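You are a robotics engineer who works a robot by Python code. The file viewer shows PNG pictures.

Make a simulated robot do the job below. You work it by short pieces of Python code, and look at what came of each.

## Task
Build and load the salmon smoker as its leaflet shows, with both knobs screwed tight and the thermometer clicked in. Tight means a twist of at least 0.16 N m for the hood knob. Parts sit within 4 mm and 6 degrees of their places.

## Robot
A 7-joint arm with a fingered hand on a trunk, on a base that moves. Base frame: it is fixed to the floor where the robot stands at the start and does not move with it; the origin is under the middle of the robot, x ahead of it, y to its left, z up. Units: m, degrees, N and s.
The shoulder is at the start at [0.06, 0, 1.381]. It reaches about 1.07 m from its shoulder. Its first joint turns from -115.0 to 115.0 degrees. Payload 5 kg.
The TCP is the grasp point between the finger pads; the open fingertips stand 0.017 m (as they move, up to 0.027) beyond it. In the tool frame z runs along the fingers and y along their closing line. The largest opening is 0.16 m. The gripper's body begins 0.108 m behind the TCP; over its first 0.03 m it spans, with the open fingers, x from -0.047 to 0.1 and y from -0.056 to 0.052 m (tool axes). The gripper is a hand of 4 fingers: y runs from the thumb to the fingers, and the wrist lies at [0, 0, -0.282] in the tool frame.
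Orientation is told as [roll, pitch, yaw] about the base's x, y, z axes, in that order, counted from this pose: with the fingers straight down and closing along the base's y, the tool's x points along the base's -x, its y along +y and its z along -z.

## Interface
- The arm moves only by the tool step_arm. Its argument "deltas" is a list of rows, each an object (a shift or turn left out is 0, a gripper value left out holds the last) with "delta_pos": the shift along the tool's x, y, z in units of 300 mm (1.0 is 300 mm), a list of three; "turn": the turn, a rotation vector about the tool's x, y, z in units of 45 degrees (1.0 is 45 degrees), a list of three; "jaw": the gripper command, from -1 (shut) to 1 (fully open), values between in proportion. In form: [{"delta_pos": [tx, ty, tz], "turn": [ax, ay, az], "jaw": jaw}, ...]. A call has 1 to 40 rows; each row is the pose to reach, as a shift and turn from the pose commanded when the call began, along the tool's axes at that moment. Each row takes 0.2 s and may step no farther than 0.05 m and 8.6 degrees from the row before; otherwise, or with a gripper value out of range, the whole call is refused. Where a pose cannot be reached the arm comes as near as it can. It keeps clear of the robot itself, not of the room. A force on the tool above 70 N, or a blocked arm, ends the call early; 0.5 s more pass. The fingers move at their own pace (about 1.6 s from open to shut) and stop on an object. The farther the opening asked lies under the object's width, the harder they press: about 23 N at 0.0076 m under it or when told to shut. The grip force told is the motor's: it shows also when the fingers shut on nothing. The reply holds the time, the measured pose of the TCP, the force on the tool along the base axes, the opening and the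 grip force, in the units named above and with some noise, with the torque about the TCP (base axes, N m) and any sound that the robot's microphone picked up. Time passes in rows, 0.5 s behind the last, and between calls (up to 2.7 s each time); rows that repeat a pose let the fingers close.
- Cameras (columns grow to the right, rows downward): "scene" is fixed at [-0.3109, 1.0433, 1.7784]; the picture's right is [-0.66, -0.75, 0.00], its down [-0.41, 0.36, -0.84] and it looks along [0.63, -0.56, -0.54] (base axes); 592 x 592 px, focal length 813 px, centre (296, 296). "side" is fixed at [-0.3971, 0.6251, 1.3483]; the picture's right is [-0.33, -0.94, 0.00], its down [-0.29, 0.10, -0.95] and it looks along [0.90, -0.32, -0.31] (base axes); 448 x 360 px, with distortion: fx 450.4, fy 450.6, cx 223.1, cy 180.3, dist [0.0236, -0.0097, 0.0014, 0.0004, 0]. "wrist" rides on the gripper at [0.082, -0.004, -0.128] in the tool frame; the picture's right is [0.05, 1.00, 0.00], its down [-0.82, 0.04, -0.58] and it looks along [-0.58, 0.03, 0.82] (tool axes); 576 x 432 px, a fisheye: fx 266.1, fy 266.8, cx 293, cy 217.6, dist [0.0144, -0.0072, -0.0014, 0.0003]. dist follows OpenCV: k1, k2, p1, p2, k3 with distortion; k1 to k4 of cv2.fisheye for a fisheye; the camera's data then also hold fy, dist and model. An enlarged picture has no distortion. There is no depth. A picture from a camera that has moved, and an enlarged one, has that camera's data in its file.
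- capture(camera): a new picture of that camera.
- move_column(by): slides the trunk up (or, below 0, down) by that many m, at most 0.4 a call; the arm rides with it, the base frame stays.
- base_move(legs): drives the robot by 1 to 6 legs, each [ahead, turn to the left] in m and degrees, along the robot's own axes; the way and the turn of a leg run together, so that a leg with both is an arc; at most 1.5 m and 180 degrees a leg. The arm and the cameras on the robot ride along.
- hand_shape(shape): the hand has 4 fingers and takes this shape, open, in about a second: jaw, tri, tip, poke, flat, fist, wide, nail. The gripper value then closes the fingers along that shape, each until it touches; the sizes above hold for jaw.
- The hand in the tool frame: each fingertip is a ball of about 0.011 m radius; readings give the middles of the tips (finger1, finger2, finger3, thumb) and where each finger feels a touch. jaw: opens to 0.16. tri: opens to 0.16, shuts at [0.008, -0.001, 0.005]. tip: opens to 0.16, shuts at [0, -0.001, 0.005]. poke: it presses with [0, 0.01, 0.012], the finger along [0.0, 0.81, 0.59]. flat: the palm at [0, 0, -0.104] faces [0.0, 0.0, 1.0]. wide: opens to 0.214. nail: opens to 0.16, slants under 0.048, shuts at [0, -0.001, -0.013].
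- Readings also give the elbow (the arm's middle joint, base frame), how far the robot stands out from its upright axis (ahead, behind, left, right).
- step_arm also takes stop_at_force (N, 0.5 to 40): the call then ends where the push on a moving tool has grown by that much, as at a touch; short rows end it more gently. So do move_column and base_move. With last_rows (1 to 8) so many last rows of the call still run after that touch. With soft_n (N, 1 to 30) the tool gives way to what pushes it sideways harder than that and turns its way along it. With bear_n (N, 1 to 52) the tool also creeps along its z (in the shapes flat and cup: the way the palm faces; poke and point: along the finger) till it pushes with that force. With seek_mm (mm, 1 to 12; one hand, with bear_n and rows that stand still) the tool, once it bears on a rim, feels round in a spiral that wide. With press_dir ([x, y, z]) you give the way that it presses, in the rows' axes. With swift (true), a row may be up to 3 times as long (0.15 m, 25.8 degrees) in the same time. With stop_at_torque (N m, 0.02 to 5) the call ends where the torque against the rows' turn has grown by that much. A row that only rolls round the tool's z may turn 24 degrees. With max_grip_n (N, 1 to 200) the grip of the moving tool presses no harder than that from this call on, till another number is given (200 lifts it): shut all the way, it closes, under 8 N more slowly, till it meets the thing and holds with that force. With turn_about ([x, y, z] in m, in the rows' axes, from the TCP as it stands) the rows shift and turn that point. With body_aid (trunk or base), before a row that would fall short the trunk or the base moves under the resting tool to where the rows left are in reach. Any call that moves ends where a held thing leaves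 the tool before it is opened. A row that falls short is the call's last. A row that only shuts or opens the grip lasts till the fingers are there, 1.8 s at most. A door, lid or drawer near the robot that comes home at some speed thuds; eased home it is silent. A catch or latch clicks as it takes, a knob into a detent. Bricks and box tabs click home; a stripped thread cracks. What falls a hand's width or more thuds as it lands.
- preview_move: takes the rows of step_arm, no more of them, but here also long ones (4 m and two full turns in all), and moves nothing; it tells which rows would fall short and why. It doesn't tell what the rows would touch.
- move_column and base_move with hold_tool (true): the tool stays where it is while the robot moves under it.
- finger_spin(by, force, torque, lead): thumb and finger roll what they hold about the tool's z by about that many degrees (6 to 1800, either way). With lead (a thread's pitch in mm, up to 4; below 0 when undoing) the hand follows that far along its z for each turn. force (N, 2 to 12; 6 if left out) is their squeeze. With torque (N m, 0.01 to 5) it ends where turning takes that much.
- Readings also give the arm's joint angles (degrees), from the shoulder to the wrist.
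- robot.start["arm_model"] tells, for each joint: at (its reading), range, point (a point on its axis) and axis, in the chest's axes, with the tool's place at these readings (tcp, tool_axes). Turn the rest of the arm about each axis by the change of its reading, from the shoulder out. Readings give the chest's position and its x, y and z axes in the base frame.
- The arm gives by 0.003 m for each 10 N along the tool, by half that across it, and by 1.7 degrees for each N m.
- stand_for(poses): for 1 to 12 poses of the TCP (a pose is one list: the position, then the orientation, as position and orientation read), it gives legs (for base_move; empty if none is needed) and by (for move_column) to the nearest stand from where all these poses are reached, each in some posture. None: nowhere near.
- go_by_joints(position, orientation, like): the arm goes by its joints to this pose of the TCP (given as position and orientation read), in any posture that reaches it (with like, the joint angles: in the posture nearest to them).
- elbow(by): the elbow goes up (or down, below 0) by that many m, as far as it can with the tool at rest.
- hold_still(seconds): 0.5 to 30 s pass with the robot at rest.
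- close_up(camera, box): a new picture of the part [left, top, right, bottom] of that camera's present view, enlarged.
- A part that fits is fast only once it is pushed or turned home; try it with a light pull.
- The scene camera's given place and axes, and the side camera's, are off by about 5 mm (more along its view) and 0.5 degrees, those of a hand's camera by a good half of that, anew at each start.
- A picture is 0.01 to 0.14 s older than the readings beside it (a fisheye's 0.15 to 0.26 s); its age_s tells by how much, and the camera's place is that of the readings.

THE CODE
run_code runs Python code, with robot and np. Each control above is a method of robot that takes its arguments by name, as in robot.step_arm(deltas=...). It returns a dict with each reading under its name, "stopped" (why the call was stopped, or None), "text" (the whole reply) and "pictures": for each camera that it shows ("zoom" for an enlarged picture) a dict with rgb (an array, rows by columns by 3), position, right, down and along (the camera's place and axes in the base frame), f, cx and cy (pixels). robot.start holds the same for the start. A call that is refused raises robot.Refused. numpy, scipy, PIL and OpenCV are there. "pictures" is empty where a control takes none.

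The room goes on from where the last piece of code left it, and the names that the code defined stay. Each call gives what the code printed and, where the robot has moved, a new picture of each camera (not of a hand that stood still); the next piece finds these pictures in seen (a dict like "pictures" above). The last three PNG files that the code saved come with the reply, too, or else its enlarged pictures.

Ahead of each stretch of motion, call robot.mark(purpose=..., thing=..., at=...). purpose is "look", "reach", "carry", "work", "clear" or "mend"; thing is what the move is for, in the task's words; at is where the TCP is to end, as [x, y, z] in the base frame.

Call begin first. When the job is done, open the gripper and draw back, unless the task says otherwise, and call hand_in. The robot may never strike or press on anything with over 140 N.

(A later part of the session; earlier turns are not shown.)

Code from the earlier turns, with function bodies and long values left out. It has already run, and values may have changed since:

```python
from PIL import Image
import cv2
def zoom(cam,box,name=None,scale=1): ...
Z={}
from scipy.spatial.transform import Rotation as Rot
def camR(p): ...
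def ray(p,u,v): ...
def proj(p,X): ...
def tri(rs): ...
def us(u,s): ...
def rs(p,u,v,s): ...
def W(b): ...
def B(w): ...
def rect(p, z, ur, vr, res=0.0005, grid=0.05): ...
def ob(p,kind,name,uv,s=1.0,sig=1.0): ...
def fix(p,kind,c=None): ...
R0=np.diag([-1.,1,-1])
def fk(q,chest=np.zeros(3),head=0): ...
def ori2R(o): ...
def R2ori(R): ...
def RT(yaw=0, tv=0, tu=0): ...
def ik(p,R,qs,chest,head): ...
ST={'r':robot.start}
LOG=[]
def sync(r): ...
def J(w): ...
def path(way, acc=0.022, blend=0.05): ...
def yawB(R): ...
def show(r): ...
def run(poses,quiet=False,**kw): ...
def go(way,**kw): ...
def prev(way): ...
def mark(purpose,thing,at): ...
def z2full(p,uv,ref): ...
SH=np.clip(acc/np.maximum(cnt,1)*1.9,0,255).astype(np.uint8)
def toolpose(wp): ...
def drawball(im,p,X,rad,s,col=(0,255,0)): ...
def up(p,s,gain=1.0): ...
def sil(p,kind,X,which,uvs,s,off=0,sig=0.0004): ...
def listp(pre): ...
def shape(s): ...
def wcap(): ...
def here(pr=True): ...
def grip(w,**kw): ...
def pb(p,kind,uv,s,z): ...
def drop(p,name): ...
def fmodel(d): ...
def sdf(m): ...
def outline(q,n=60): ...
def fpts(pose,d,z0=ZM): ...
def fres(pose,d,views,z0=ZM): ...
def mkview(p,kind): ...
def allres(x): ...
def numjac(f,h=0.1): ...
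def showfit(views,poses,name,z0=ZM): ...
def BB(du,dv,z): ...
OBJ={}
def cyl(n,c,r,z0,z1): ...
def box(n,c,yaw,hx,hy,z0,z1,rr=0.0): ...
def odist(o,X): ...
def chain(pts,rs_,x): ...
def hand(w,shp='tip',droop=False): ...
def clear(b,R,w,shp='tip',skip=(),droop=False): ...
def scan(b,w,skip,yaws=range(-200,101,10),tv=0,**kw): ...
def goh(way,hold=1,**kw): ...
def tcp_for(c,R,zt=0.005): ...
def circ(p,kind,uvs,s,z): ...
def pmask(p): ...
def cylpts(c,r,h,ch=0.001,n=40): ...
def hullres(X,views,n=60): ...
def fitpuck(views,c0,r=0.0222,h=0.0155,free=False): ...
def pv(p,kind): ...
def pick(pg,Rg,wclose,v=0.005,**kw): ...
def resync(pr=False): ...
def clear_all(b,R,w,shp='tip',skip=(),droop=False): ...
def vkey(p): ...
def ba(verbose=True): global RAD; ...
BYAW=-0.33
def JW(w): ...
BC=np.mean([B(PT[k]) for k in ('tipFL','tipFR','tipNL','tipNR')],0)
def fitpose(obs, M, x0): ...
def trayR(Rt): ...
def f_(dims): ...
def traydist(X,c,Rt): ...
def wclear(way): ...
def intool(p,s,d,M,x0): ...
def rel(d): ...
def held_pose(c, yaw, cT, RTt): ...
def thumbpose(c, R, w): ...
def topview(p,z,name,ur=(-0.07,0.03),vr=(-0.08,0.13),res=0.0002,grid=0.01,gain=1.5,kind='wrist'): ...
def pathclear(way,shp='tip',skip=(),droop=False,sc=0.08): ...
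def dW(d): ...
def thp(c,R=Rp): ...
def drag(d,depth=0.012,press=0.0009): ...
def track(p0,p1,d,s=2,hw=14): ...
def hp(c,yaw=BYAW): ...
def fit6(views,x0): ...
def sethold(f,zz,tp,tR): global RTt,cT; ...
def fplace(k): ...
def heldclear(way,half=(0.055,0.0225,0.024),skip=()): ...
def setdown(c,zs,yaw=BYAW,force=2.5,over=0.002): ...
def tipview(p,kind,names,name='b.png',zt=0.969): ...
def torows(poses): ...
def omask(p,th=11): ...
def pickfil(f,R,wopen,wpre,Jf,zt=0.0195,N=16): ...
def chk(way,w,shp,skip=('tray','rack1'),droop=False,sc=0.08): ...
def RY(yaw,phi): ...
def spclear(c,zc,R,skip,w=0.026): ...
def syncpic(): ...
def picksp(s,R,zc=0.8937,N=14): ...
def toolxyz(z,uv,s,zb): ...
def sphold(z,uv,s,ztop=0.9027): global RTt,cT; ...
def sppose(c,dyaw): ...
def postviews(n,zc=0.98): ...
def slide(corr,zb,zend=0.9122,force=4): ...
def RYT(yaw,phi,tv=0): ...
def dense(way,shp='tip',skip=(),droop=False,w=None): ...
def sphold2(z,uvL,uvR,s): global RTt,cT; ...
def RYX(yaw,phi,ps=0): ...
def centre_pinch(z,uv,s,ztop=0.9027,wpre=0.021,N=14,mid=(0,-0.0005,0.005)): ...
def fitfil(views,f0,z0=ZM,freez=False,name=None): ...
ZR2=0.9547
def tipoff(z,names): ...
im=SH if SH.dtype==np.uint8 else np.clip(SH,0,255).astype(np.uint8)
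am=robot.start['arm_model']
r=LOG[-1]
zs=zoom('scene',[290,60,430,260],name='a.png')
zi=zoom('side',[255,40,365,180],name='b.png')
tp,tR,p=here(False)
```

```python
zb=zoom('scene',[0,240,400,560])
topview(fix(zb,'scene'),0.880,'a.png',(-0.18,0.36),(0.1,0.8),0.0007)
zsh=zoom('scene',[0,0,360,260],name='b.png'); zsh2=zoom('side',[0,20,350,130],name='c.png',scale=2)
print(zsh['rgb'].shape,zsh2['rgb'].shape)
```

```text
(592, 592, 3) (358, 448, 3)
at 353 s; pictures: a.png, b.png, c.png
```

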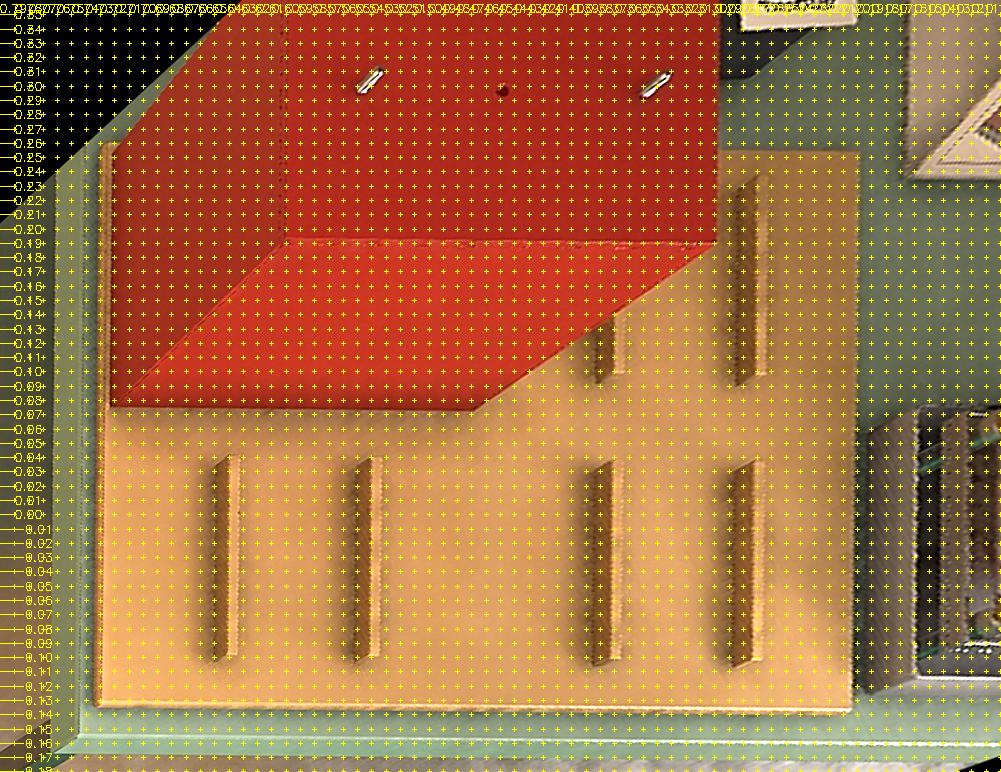

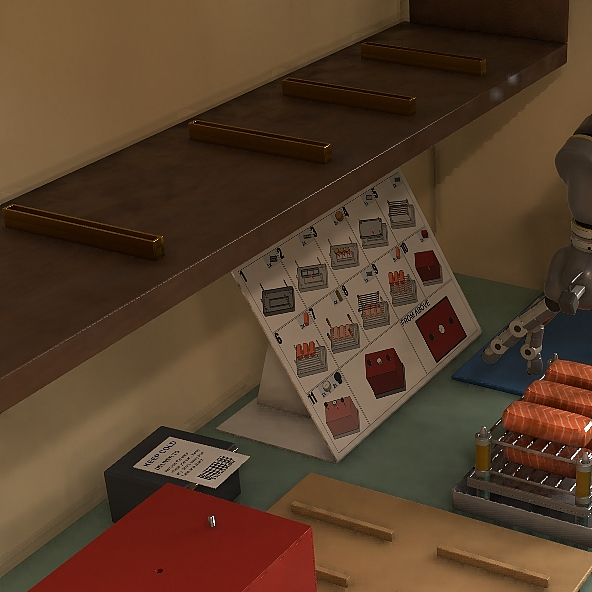

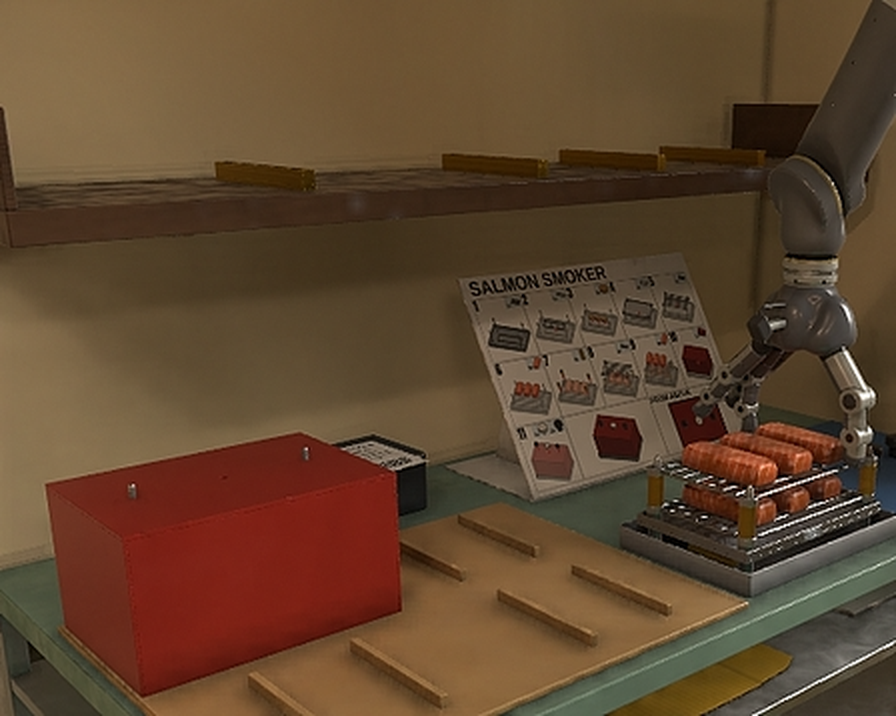

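```python
def plane(p,a,b):
    o,d1=ray(p,*a); _,d2=ray(p,*b); n=np.cross(d1,d2); n/=np.linalg.norm(n); return n,n@o
def line2(pl1,pl2,v):
    ev=dW([0,1,0]); A=np.array([pl1[0],pl2[0],ev]); return B(np.linalg.solve(A,[pl1[1],pl2[1],ev@W([0,v,0])]))
s_=fix(zsh,'scene'); i_=fix(zsh2,'side')
h=lambda q:(us(q[0],2),us(q[1],2))
for nm,a,b in (('top',[(0,377),(567,43)],[(18,211),(765,170)]),('bot',[(0,413),(567,62)],[(10,247),(768,190)])):
    p1=plane(s_,*a); p2=plane(i_,h(b[0]),h(b[1])); print(nm,[line2(p1,p2,v) for v in (0.6,0.45,0.2,-0.3)])
hs=fix(Z['hood_sc'],'scene'); hi=fix(Z['hood_si'],'side')
for nm,a,b in (('NLt',(251.5,367),(115.5,154.5)),('NRt',(523,111),(394,85.5)),('FRt',(282,38),(296,46)),('NLb',(285,565.5),(134,319)),('NRb',(537,296),(400.5,230)),('FLb',(32,463),(55.5,248)),('hole',(266,185),(217.5,92.5)),('sL',(166,252),(123,101)),('sR',(353.5,94),(301.5,63))):
    X,e=tri([ray(hs,*a),ray(hi,*b)]); print(nm,B(X),np.round(e[0]*1000,1))
```

```text
top [array([0.213 , 0.6   , 1.2591]), array([0.2126, 0.45  , 1.2586]), array([0.2118, 0.2   , 1.2578]), array([ 0.2104, -0.3   ,  1.2562])]
bot [array([0.2105, 0.6   , 1.2315]), array([0.2099, 0.45  , 1.2313]), array([0.2089, 0.2   , 1.2309]), array([ 0.2069, -0.3   ,  1.2302])]
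NLt [0.0798 0.7116 1.012 ] 0.4
NRt [0.0774 0.4552 1.0135] 0.5
FRt [0.2569 0.4531 1.0121] 0.1
NLb [0.0797 0.7125 0.8694] 0.1
NRb [0.0796 0.4532 0.8683] 0.1
FLb [0.2616 0.7102 0.8666] 0.3
hole [0.1702 0.582  1.0118] 0.2
sL [0.1698 0.6671 1.0232] 0.0
sR [0.17   0.4961 1.0223] 0.2
at 353 s; pictures: none, as the robot has not moved
```

```python
zbase=zoom('scene',[330,330,592,592],name='a.png')
zw=zoom('wrist',[60,0,200,170],name='b.png')
def ori(R):
    return Rot.from_matrix(R@R0.T).as_euler('xyz',degrees=True).tolist()
P=lambda b,R:[*map(float,W(b)),*ori(R)]
poses=[P([0.176,0.582,1.0],RT(-90,5,0)),P([-0.016,0.028,1.14],RT(-90,5,0)),P([-0.016,0.028,0.995],RT(-90,5,0)),P([0.048,-0.359,0.89],RT(-90)),P([-0.096,-0.329,0.9],RT(-90))]
print(robot.stand_for(poses=poses)['text'])
print(robot.start.get('stands out'), robot.start.keys())
```

```text
legs: [[0.0, -90.0], [-0.15, 0.0], [0.0, 90.0]]
by: 0.0
[0.425, 0.302, 0.345, 0.638] dict_keys(['stopped', 'text', 'clock', 'position', 'orientation', 'contact_force', 'ft_torque', 'grip_width', 'gripper_force', 'shape', 'fingertips', 'joint angles', 'elbow', 'trunk travel left (down, up)', 'robot x, y, heading', 'stands out', 'chest position', 'chest axes', 'pictures', 'arm_model'])
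at 353 s; pictures: scene, wrist, side, a.png, b.png
```

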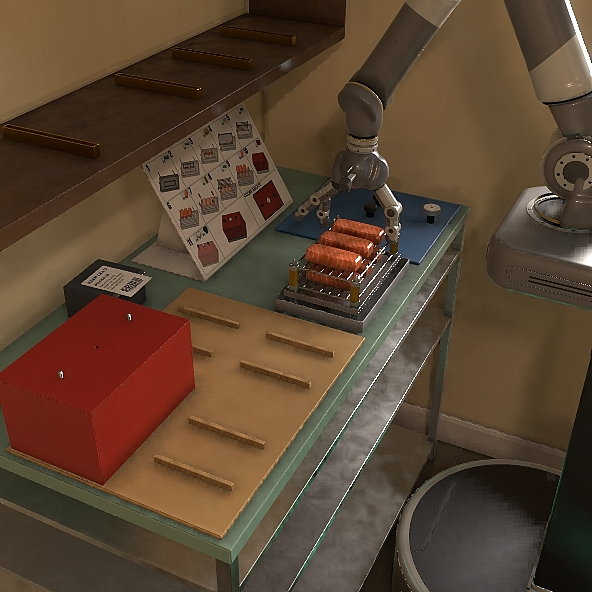

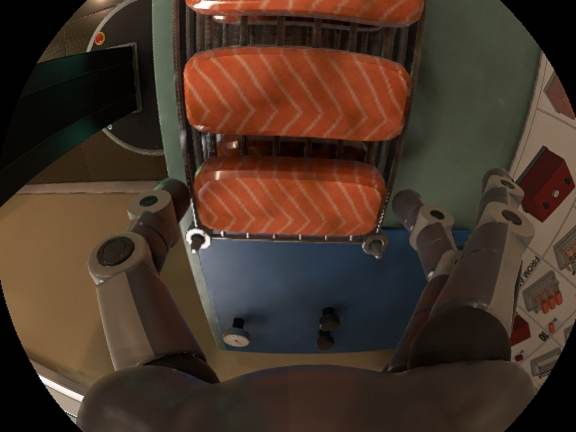

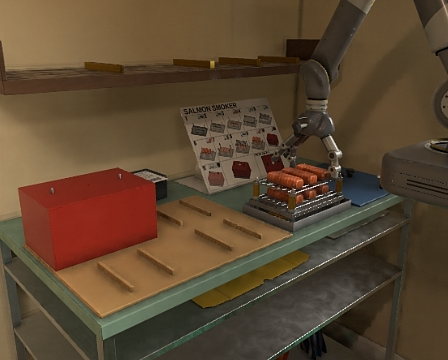

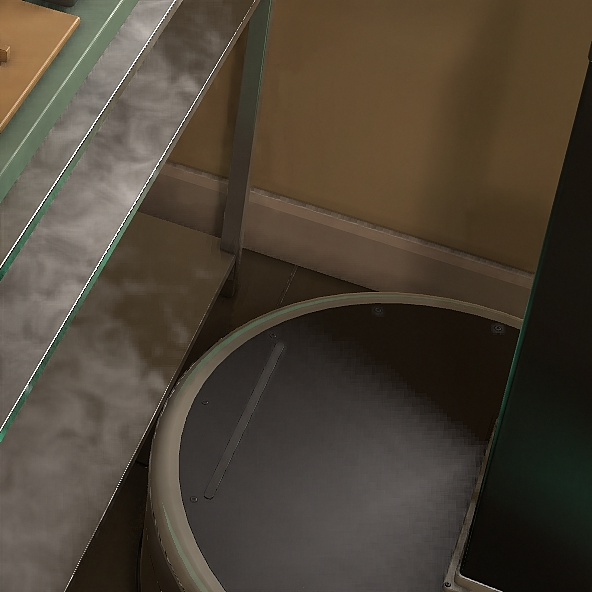

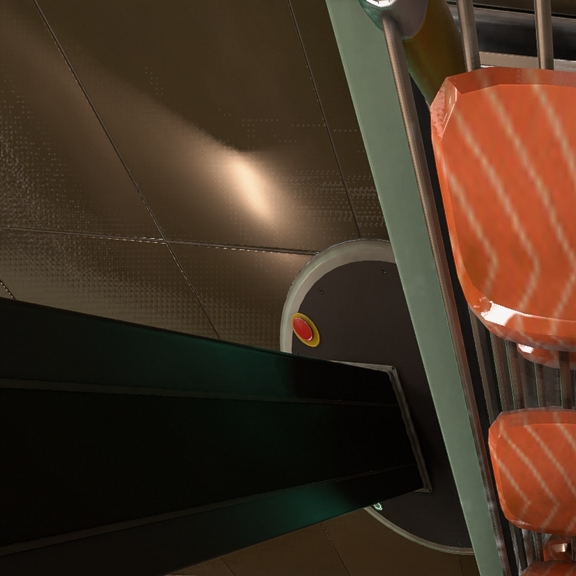

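```python
pts=[(150,480),(175,385),(250,322),(340,294),(420,294),(520,318)]
for z_ in (0.15,0.2,0.25,0.3,0.35):
    X=np.array([pb(zbase,'scene',q,1,z_) for q in pts]); print(z_,np.round(np.hypot(X[:,0]+0.4918,X[:,1]+0.0074),3), X[0,:2])
pw=[(280,340),(290,290),(320,253),(370,239),(400,530),(450,552)]
for z_ in (0.15,0.2,0.25,0.3,0.35):
    X=np.array([pb(zw,'wrist',q,1,z_) for q in pw]); print(z_,np.round(np.hypot(X[:,0]+0.4918,X[:,1]+0.0074),3))
for z_ in (0.1,0.12,0.15,0.2): print(z_,[pb(zbase,'scene',q,1,z_) for q in [(235,260),(170,390),(65,590)]])
print('leg foot',pb(zbase,'scene',(232,297),1,0.0))
for z_ in (0.55,0.6,0.65): print(z_,[pb(zbase,'scene',q,1,z_) for q in [(255,5),(0,432)]])
```

```text
0.15 [0.301 0.342 0.373 0.397 0.406 0.408] [-0.1918  0.0209]
0.2 [0.297 0.318 0.333 0.347 0.352 0.353] [-0.2031  0.0625]
0.25 [0.299 0.299 0.296 0.298 0.298 0.299] [-0.2143  0.1041]
0.3 [0.307 0.287 0.263 0.251 0.245 0.244] [-0.2255  0.1456]
0.35 [0.321 0.282 0.238 0.208 0.193 0.19 ] [-0.2367  0.1872]
0.15 [0.377 0.363 0.347 0.329 0.361 0.35 ]
0.2 [0.337 0.328 0.32  0.311 0.324 0.322]
0.25 [0.297 0.295 0.294 0.295 0.287 0.296]
0.3 [0.258 0.263 0.271 0.281 0.253 0.272]
0.35 [0.221 0.234 0.251 0.27  0.22  0.251]
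0.1 [array([-0.1565, -0.4113,  0.1   ]), array([-0.1555, -0.16  ,  0.1   ]), array([-0.1494,  0.16  ,  0.1   ])]
0.12 [array([-0.1613, -0.39  ,  0.12  ]), array([-0.1603, -0.1417,  0.12  ]), array([-0.1543,  0.1745,  0.12  ])]
0.15 [array([-0.1684, -0.3581,  0.15  ]), array([-0.1675, -0.1143,  0.15  ]), array([-0.1616,  0.1962,  0.15  ])]
0.2 [array([-0.1804, -0.3049,  0.2   ]), array([-0.1795, -0.0685,  0.2   ]), array([-0.1737,  0.2324,  0.2   ])]
leg foot [-0.1512 -0.4468  0.    ]
0.55 [array([-0.1547, -0.3475,  0.55  ]), array([-0.1479,  0.3617,  0.55  ])]
0.6 [array([-0.1711, -0.2773,  0.6   ]), array([-0.1646,  0.4029,  0.6   ])]
0.65 [array([-0.1875, -0.2072,  0.65  ]), array([-0.1813,  0.4442,  0.65  ])]
at 353 s; pictures: none, as the robot has not moved
```

```python
b0=B(ST['p'])
mark('clear','last upper fillet',W([b0[0],b0[1],1.06]))
r=go([dict(p=W([b0[0],b0[1],1.06]),jaw=J(0.15))])
mark('reach','hood',W([0.17,0.582,1.0]))
r=robot.base_move(legs=[[0,87],[0.13,0],[0,-52]]); LOG.append(r); print(r['text'])
sync(r); print(B(np.array(r['chest position'])),B(ST['p']),yawB(ST['R']))
```

```text
t 354.5 B [-0.0206 -0.0363  1.0593] yaw -90.0 z [ 0.01  -0.007 -1.   ] F [-0.3, -0.3, 1.1] T [-0.01, 0.0, 0.03] w 0.1497 gf 0.1 stop None
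   q [-5.2, 10.1, -8.0, 125.6, -12.1, 51.0, -18.3] elb [-0.33 -0.    1.59] chestz 1.2201 ["joints allow a turn about the tool's z of: [310.0, -160.0]"]
clock: 361.4
position: [0.1545, 0.2728, 1.0591]
orientation: [0.5, -0.4, 17.8]
contact_force: [0.5, -0.5, 1.0]
ft_torque: [0.01, 0.01, -0.02]
grip_width: 0.15
gripper_force: 0.0
shape: tip
fingertips: [[0.03, 0.1236, -0.0142], [-0.0003, 0.0866, 0.0058], [-0.0299, 0.1238, -0.0154], [0.0004, -0.0876, 0.0044]]
joint angles: [-5.2, 10.3, -7.9, 125.5, -12.0, 51.0, -18.2]
elbow: [0.2182, -0.0266, 1.5925]
trunk travel left (down, up): [-0.829, 0.161]
robot x, y, heading: [0.2746, -0.1874, 106.7]
stands out: [0.612, 0.302, 0.345, 0.345]
chest position: [0.2717, -0.1863, 1.2204]
chest axes: [[-0.2853, 0.9584, 0.0], [-0.9584, -0.2853, -0.0002], [-0.0002, 0.0, 1.0]]
stops so far: 1
stopped in leg 2: the robot was blocked (the scanner: something stands in the base's way); the commanded pose is now the measured one
[-0.4899  0.02    1.2204] [-0.4217  0.4889  1.0591] -4.796509281243751
at 361 s; pictures: scene, wrist, side
```

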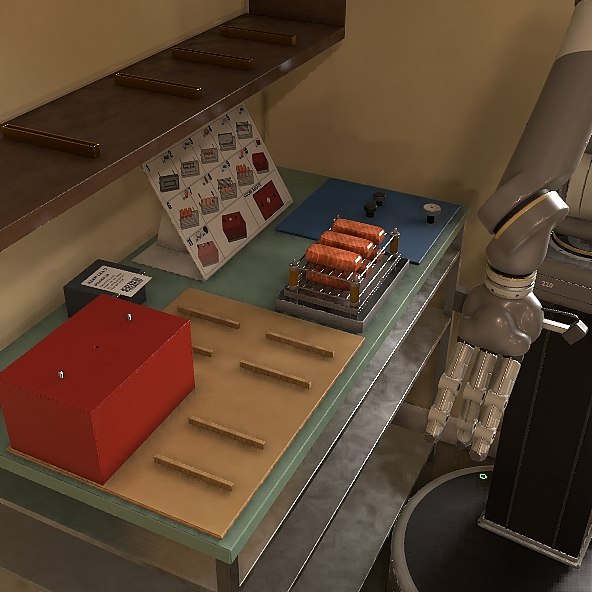

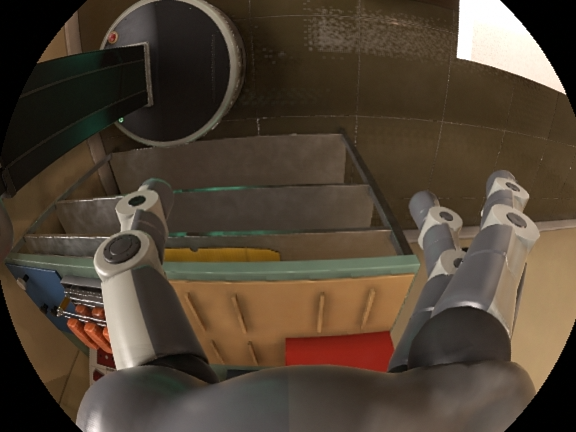

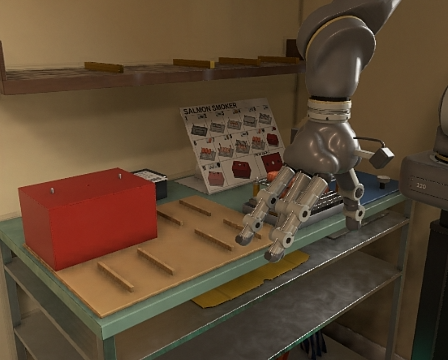

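```python
r=robot.base_move(legs=[[0,10],[0.11,0],[0,-58]]); LOG.append(r); print(r['text'])
sync(r); print(B(np.array(r['chest position'])),B(ST['p']),yawB(ST['R']))
```

```text
clock: 366.0
position: [0.4854, 0.3068, 1.0585]
orientation: [0.4, -0.5, -30.1]
contact_force: [0.8, 0.2, -0.5]
ft_torque: [-0.04, 0.0, 0.01]
grip_width: 0.15
gripper_force: 0.1
shape: tip
fingertips: [[0.03, 0.1236, -0.0142], [-0.0003, 0.0866, 0.0058], [-0.0299, 0.1238, -0.0154], [0.0004, -0.0876, 0.0044]]
joint angles: [-5.2, 10.3, -7.9, 125.5, -12.0, 51.0, -18.2]
elbow: [0.3056, 0.0575, 1.5965]
trunk travel left (down, up): [-0.829, 0.161]
robot x, y, heading: [0.223, -0.0899, 58.6]
stands out: [0.612, 0.302, 0.345, 0.345]
chest position: [0.2225, -0.0862, 1.2201]
chest axes: [[0.5216, 0.8532, -0.0002], [-0.8532, 0.5216, 0.0], [0.0001, 0.0002, 1.0]]
stops so far: 1
[-0.4969  0.1313  1.2201] [-0.1031  0.3931  1.0585] -52.69650932909443
at 366 s; pictures: scene, wrist, side
```

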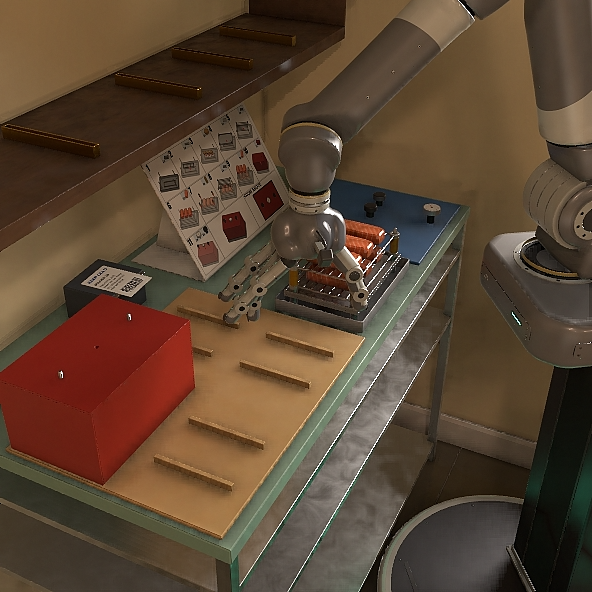

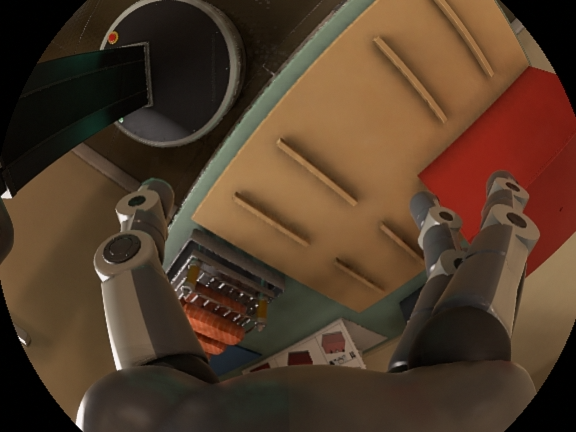

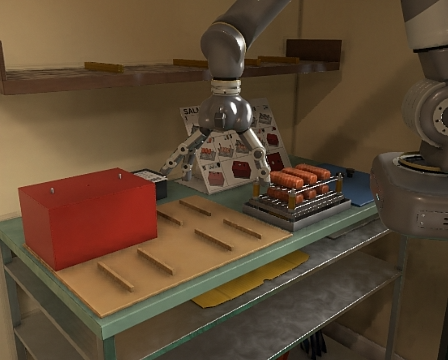

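```python
zi=zoom('side',[238,150,362,249]); Z['stack_si']=zi
zs=zoom('scene',[270,205,415,350]); Z['stack_sc']=zs
def draw(z,kind,lines,name,s=2):
    im=np.array(Image.fromarray(z['rgb']).resize((z['rgb'].shape[1]*s,z['rgb'].shape[0]*s),Image.LANCZOS)); im=np.clip(im*1.3,0,255).astype(np.uint8); q=fix(z,kind)
    for L,col in lines:
        L=np.array(L,float); X=np.concatenate([np.linspace(a,b,max(2,int(np.linalg.norm(a-b)/0.006))) for a,b in zip(L[:-1],L[1:])])
        for x,y in (proj(q,W(X))+0.5)*s-0.5: cv2.circle(im,(int(round(x*16)),int(round(y*16))),14,col,-1,cv2.LINE_AA,4)
    Image.fromarray(im).save(name)
def rectl(c,yaw,hx,hy,z):
    a=np.radians(yaw); Rz=np.array([[np.cos(a),-np.sin(a)],[np.sin(a),np.cos(a)]])
    return [[*(np.array(c)+Rz@[sx*hx,sy*hy]),z] for sx,sy in ((1,1),(1,-1),(-1,-1),(-1,1),(1,1))]
lines=[(rectl(BC,BYAW,0.094,0.133,0.8875),(0,255,0))]+[(rectl(fplace(k),BYAW,0.051,0.0185,ZR2+0.024),(0,255,255)) for k in (-1,0,1)]
draw(zs,'scene',lines,'a.png'); draw(zi,'side',lines,'b.png')
print(OBJ['wF'],OBJ['wN'],OBJ['wL'],OBJ['wR'])
```

```text
Traceback (most recent call last):
  File "code193", line 12, in <module>
    lines=[(rectl(BC,BYAW,0.094,0.133,0.8875),(0,255,0))]+[(rectl(fplace(k),BYAW,0.051,0.0185,ZR2+0.024),(0,255,255)) for k in (-1,0,1)]
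            ~~~~~^^^^^^^^^^^^^^^^^^^^^^^^^^^^
  File "code193", line 11, in rectl
    return [[*(np.array(c)+Rz@[sx*hx,sy*hy]),z] for sx,sy in ((1,1),(1,-1),(-1,-1),(-1,1),(1,1))]
               ~~~~~~~~~~~^~~~~~~~~~~~~~~~~
ValueError: operands could not be broadcast together with shapes (3,) (2,)
at 366 s; pictures: 748_zoom.png, 749_zoom.png
```

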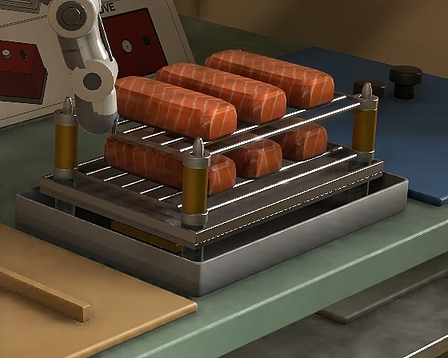

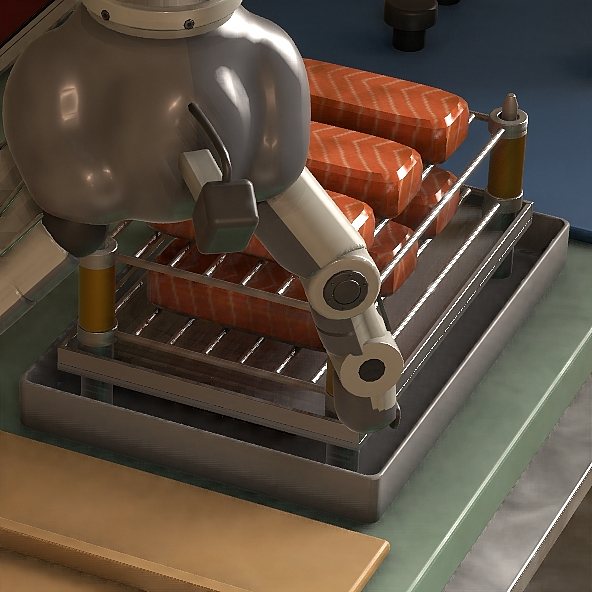

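```python
shape('wide')
HC=np.array([0.170,0.582]); RH=RT(-90,5,0)
gH=np.array([HC[0]+0.0092,HC[1],0.999])
way=[dict(p=W([0.10,0.55,1.052]),R=RH,jaw=1.0,b=0.05),dict(p=W([gH[0],gH[1],1.04]),v=0.025)]
print(dense(way,'wide',w=0.214))
print(robot.preview_move(deltas=torows(path(way+[dict(p=W(gH))])))['text'][:300])
```

```text
None 0.2134 [[0.03, 0.119, -0.0122], [0.0005, 0.1174, -0.0112], [-0.0297, 0.1175, -0.0112], [0.0004, -0.117, -0.0136]]
[('shelf', -5.2), ('hood', 49.7)]
every row is in reach
fingertips at the last pose, as now bent (base frame): [[0.769, 0.662, 1.022], [0.78, 0.634, 1.021], [0.791, 0.606, 1.021], [0.563, 0.544, 1.003]]
at 367 s; pictures: scene, wrist, side
```

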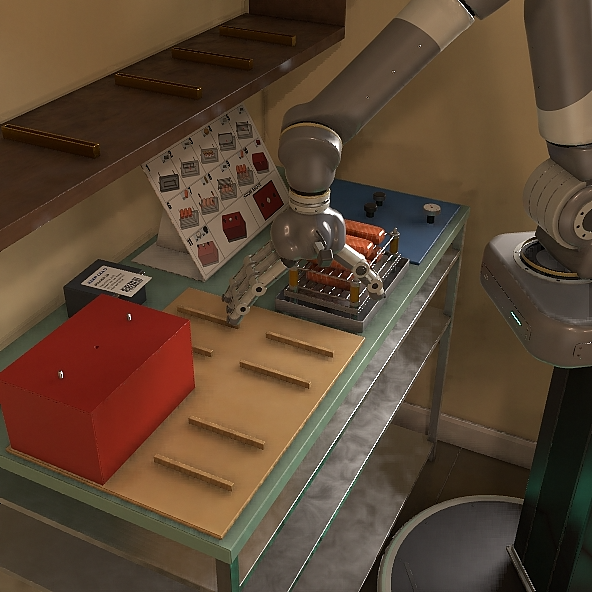

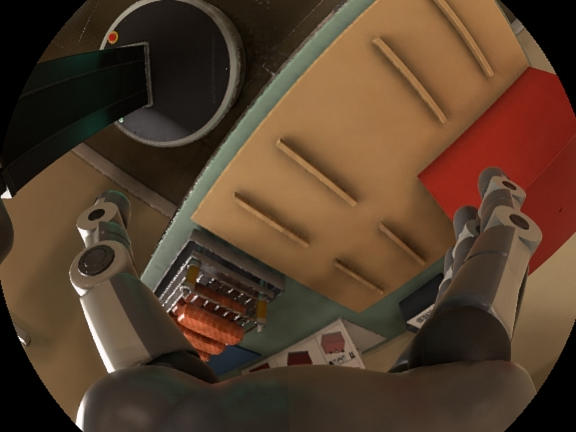

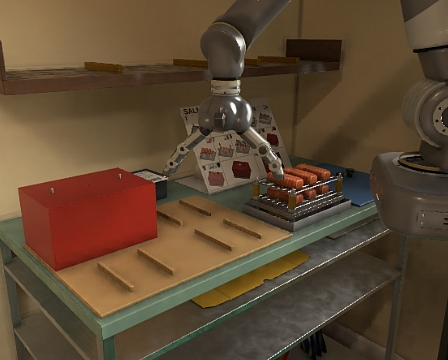

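```python
way=[dict(p=W([0.09,0.55,1.046]),R=RH,jaw=1.0,b=0.05),dict(p=W([gH[0]-0.002,gH[1],1.032]),v=0.025)]
mark('reach','hood',W(gH))
r=goh(way,1)
tp,tR,p=here()
Z['hood_w1']=p
zi=zoom('side',[20,0,245,180],name='a.png',scale=2)
zs=zoom('scene',[270,205,415,350]); Z['stack_sc']=zs
zi2=zoom('side',[238,150,362,249]); Z['stack_si']=zi2
lines=[(rectl(BC[:2],BYAW,0.094,0.133,0.8875),(0,255,0))]+[(rectl(fplace(k),BYAW,0.051,0.0185,ZR2+0.024),(0,255,255)) for k in (-1,0,1)]
draw(zs,'scene',lines,'b.png'); draw(zi2,'side',lines,'c.png')
```

```text
t 369.7 B [0.175  0.5817 1.0329] yaw -90.2 z [ 0.089 -0.    -0.996] F [0.7, 0.2, -0.1] T [0.01, -0.01, 0.03] w 0.2139 gf 0.2 stop None
   q [-4.7, 57.1, -13.5, 52.0, -13.4, 80.0, 7.8] elb [-0.18  0.38  1.4 ] chestz 1.2201 ["joints allow a turn about the tool's z of: [190.0, -190.0]", 'stops so far: 1']
actual B [0.1761 0.5831 1.0331] yaw -89.97 z [ 0.0882  0.0008 -0.9961]  cmd [0.1772 0.582  1.032 ]
at 370 s; pictures: scene, wrist, side, a.png, b.png, c.png
```

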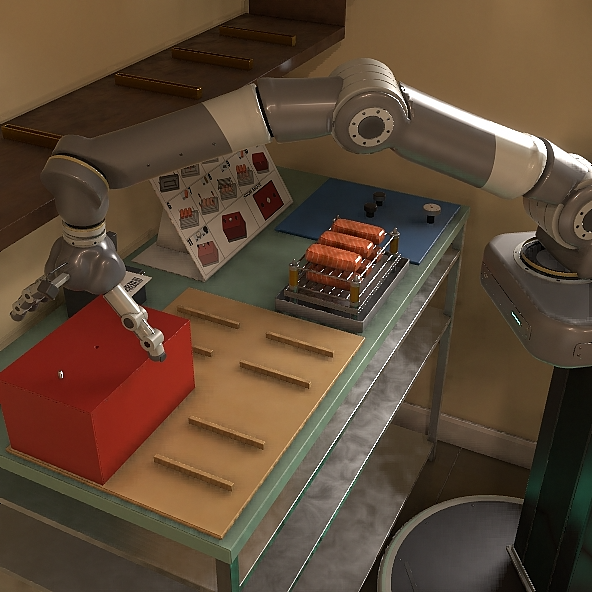

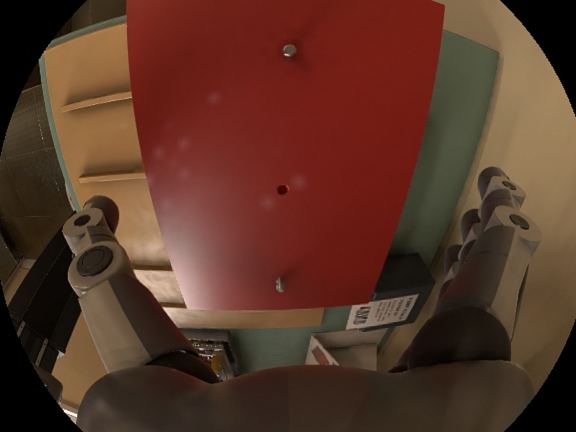

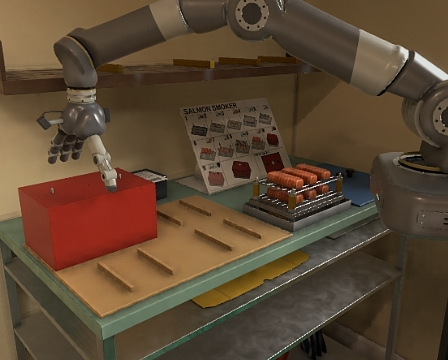

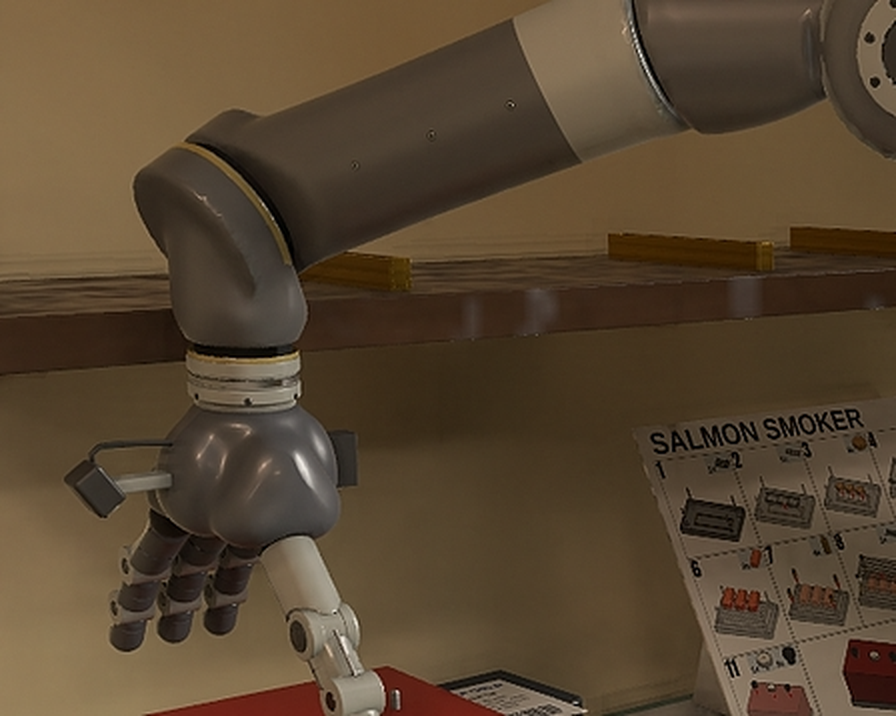

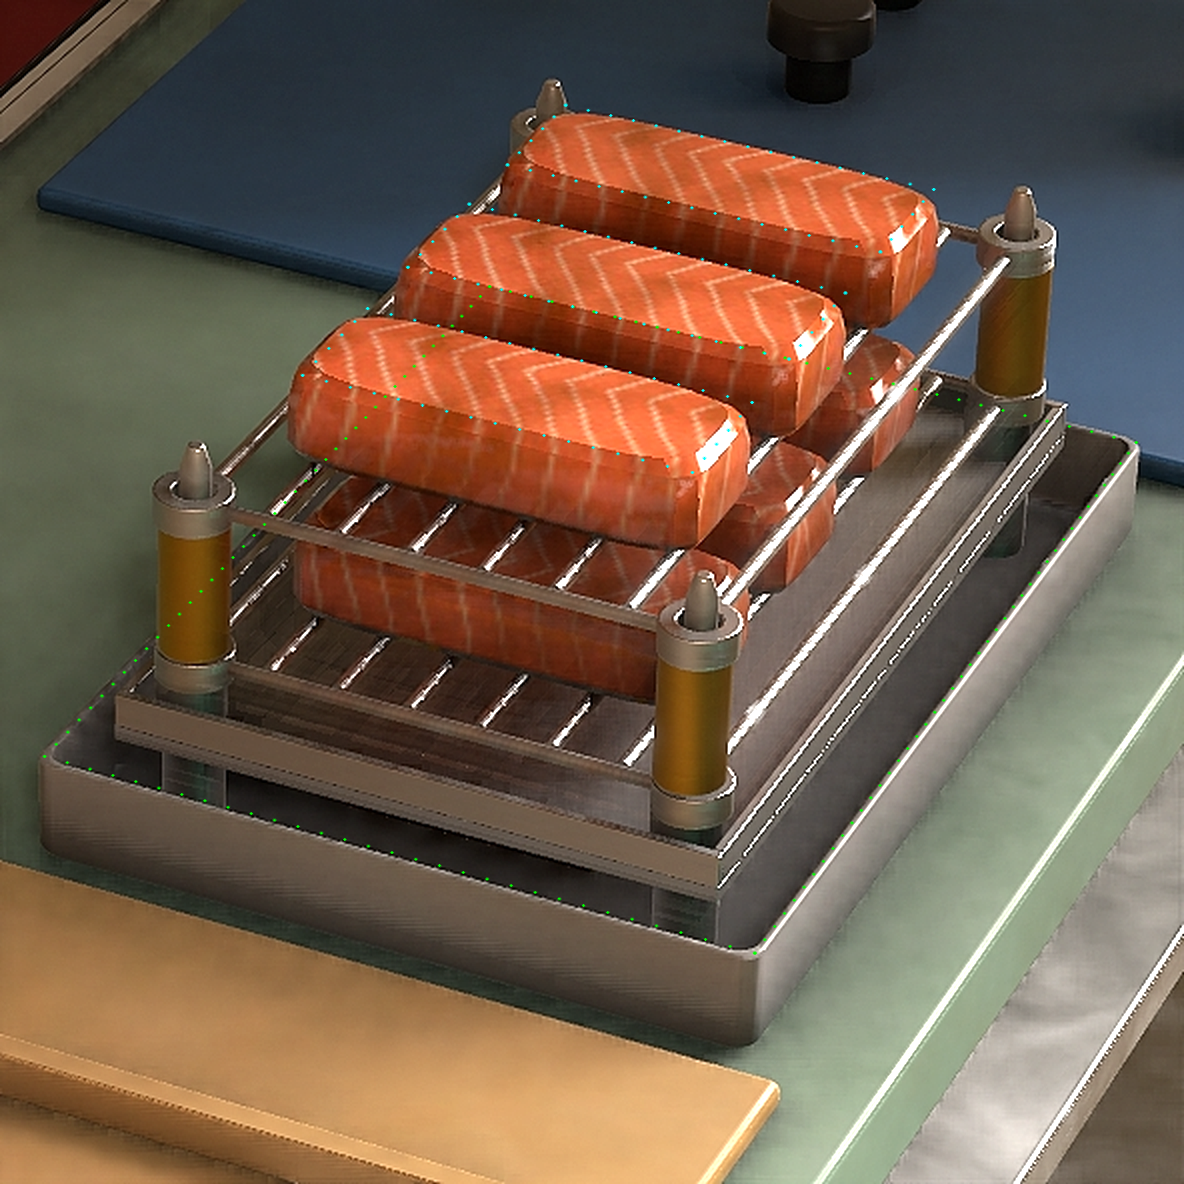

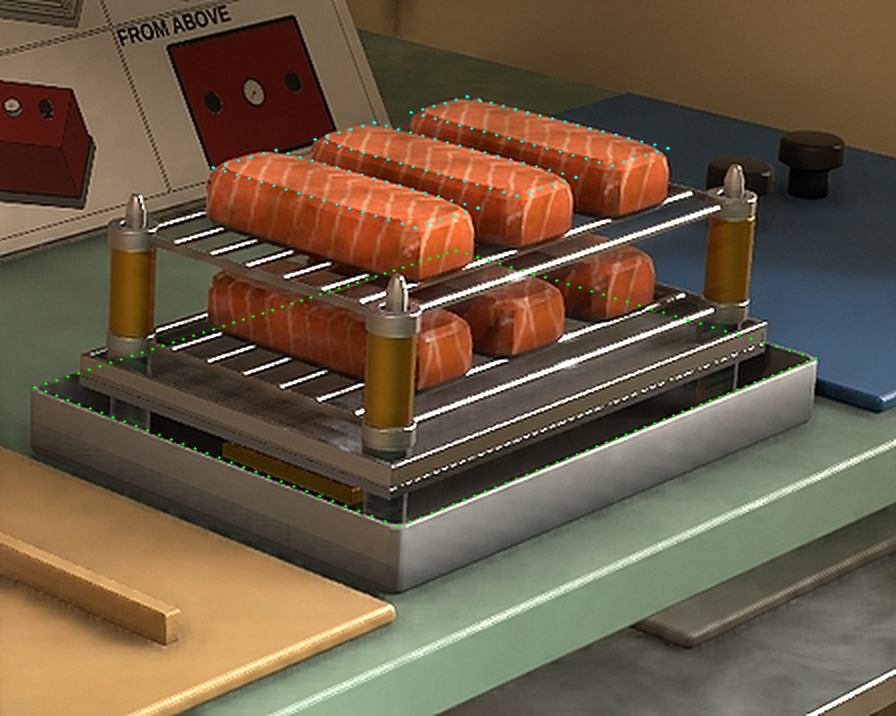

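```python
def redmask(im):
    im=im.astype(float); return (im[...,0]-im[...,1])/(im[...,0]+im[...,1]+10)
def hoodedges(p,z=1.012,c=HC,show=None):
    q=fix(p,'wrist'); M=cv2.GaussianBlur(redmask(p['rgb']).astype(np.float32),(0,0),0.6); out={}
    def scan(P0,d):
        s=np.arange(-0.008,0.008,0.0001); X=np.array([[*(P0+d*t),z] for t in s]); uv=proj(q,W(X)).astype(np.float32)
        if (uv<3).any() or (uv[:,0]>572).any() or (uv[:,1]>428).any(): return None
        a=cv2.remap(M,uv[None,:,0],uv[None,:,1],cv2.INTER_CUBIC)[0]; g=np.abs(np.gradient(cv2.GaussianBlur(a[None],(0,0),4)[0])); k=g.argmax()
        return (P0+d*s[k]) if g[k]>0.002 else None
    for nm,du in (('N',-0.09),('F',0.09)):
        L=[scan(np.array([c[0]+du,c[1]+v]),np.array([1.,0])) for v in np.linspace(-0.12,0.12,13)]; out[nm]=np.array([l for l in L if l is not None])
    for nm,dv in (('R',-0.129),('L',0.129)):
        L=[scan(np.array([c[0]+u,c[1]+dv]),np.array([0,1.])) for u in np.linspace(-0.08,0.08,9)]; out[nm]=np.array([l for l in L if l is not None])
    return out
E=hoodedges(p)
for k,v in E.items(): print(k,np.round(v,4).tolist())
zh=zoom('wrist',[240,155,330,222],name='a.png'); zl=zoom('wrist',[245,20,335,87],name='b.png'); zr=zoom('wrist',[235,250,325,317],name='c.png')
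Z['hh1']=zh;Z['hl1']=zl;Z['hr1']=zr
```

```text
N [[0.0798, 0.462], [0.0808, 0.562], [0.0808, 0.582], [0.0809, 0.602], [0.0812, 0.622], [0.0813, 0.642], [0.0814, 0.662], [0.0814, 0.682]]
F [[0.2606, 0.462], [0.2618, 0.482], [0.2617, 0.502], [0.2617, 0.522], [0.2605, 0.542], [0.2606, 0.562], [0.2605, 0.582], [0.2608, 0.602], [0.261, 0.622], [0.261, 0.642], [0.2611, 0.662], [0.2612, 0.682], [0.2612, 0.702]]
R [[0.13, 0.453], [0.15, 0.4527], [0.17, 0.453], [0.19, 0.4533], [0.21, 0.453], [0.23, 0.4521], [0.25, 0.4525]]
L []
at 370 s; pictures: a.png, b.png, c.png
```

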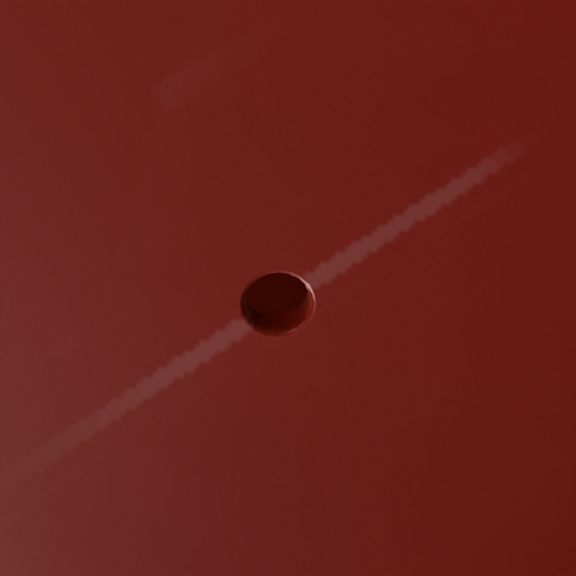

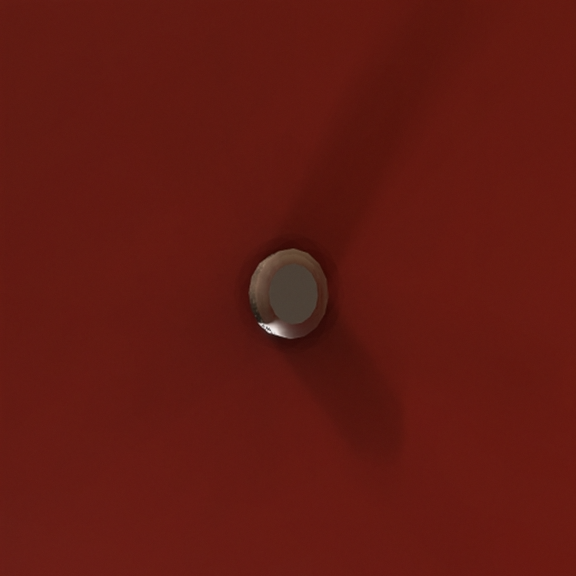

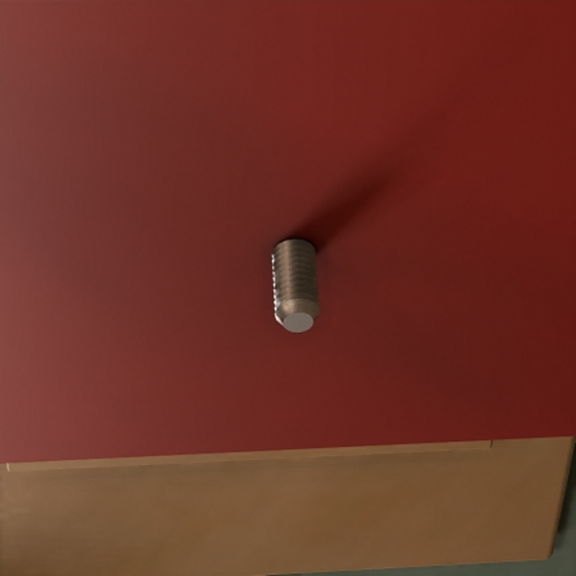

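```python
hh=pb(zh,'wrist',(278,303),1,1.012); print('hole',hh,'dia',np.linalg.norm(pb(zh,'wrist',(240,303),1,1.012)-pb(zh,'wrist',(316,303),1,1.012)))
print('L',pb(zl,'wrist',(293,294),1,1.024),'dia',np.linalg.norm(pb(zl,'wrist',(249,294),1,1.022)-pb(zl,'wrist',(328,294),1,1.022)))
print('R',pb(zr,'wrist',(298,322),1,1.024),'base',pb(zr,'wrist',(294,249),1,1.012))
print(B(tp),B(toolpose(zh)[0]) if True else '')
```

```text
hole [0.1711 0.5816 1.012 ] dia 0.00783718397621045
L [0.1713 0.6669 1.024 ] dia 0.006529888659557777
R [0.1706 0.4962 1.024 ] base [0.1707 0.4966 1.012 ]
[0.1761 0.5831 1.0331] [0.1761 0.5831 1.0331]
at 370 s; pictures: none, as the robot has not moved
```

```python
RH=RT(-90.3,5,0); gH=np.array([0.1803,0.5812,0.9988])
r=go([dict(p=W(gH+[0,0,0.016]),R=RH,v=0.012,b=0.005),dict(p=W(gH),v=0.005)],stop_at_force=4)
tp,tR,p=here(); print(r.get('touch'))
if not r['stopped']:
    r=run([(ST['p'],ST['R'],JW(0.204)),(ST['p'],ST['R'],-1),(ST['p'],ST['R'],-1)],max_grip_n=200); print(r['fingertips'],r.get('touch'))
    tp,tR,p=here()
    zi=zoom('side',[40,120,160,216],name='a.png',scale=2); zs=zoom('scene',[0,255,190,445],name='b.png')
```

```text
t 371.5 B [0.1785 0.5809 0.9989] yaw -90.6 z [ 0.087  0.003 -0.996] F [-0.4, -0.3, -0.3] T [-0.01, -0.03, 0.0] w 0.2139 gf 0.1 stop None
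   q [-4.5, 59.4, -13.2, 52.4, -12.1, 76.5, 9.4] elb [-0.18  0.39  1.38] chestz 1.2201 ["joints allow a turn about the tool's z of: [190.0, -200.0]", 'stops so far: 1']
actual B [0.1786 0.5813 1.001 ] yaw -90.37 z [ 0.0893 -0.0025 -0.996 ]  cmd [0.1803 0.5812 0.9988]
None
t 374.6 B [0.1789 0.5824 1.0015] yaw -90.5 z [ 0.087  0.004 -0.996] F [0.7, 0.1, 1.9] T [-0.02, 0.14, -0.02] w 0.1807 gf 23.1 stop None
   q [-4.5, 59.4, -13.2, 52.4, -12.1, 76.7, 9.3] elb [-0.18  0.39  1.38] chestz 1.2201 ['mean force: [0.11, -0.05, 0.38]', 'touch: [[0.0296, 0.0827, -0.0033], [-0.0002, 0.0825, -0.0035], [-0.0298, 0.0826, -0.0031], [0.0005, -0.0974, -0.0188]]', "joints allow a turn about the tool's z of: [190.0, -200.0]", 'stops so far: 1']
[[0.0295, 0.0917, 0.0047], [-0.0012, 0.093, 0.0051], [-0.03, 0.0924, 0.0048], [0.0004, -0.1103, -0.0068]] [[0.0296, 0.0827, -0.0033], [-0.0002, 0.0825, -0.0035], [-0.0298, 0.0826, -0.0031], [0.0005, -0.0974, -0.0188]]
actual B [0.1789 0.5818 1.0014] yaw -90.51 z [ 0.0881 -0.0013 -0.9961]  cmd [0.1803 0.5812 0.9988]
at 375 s; pictures: scene, wrist, side, a.png, b.png
```

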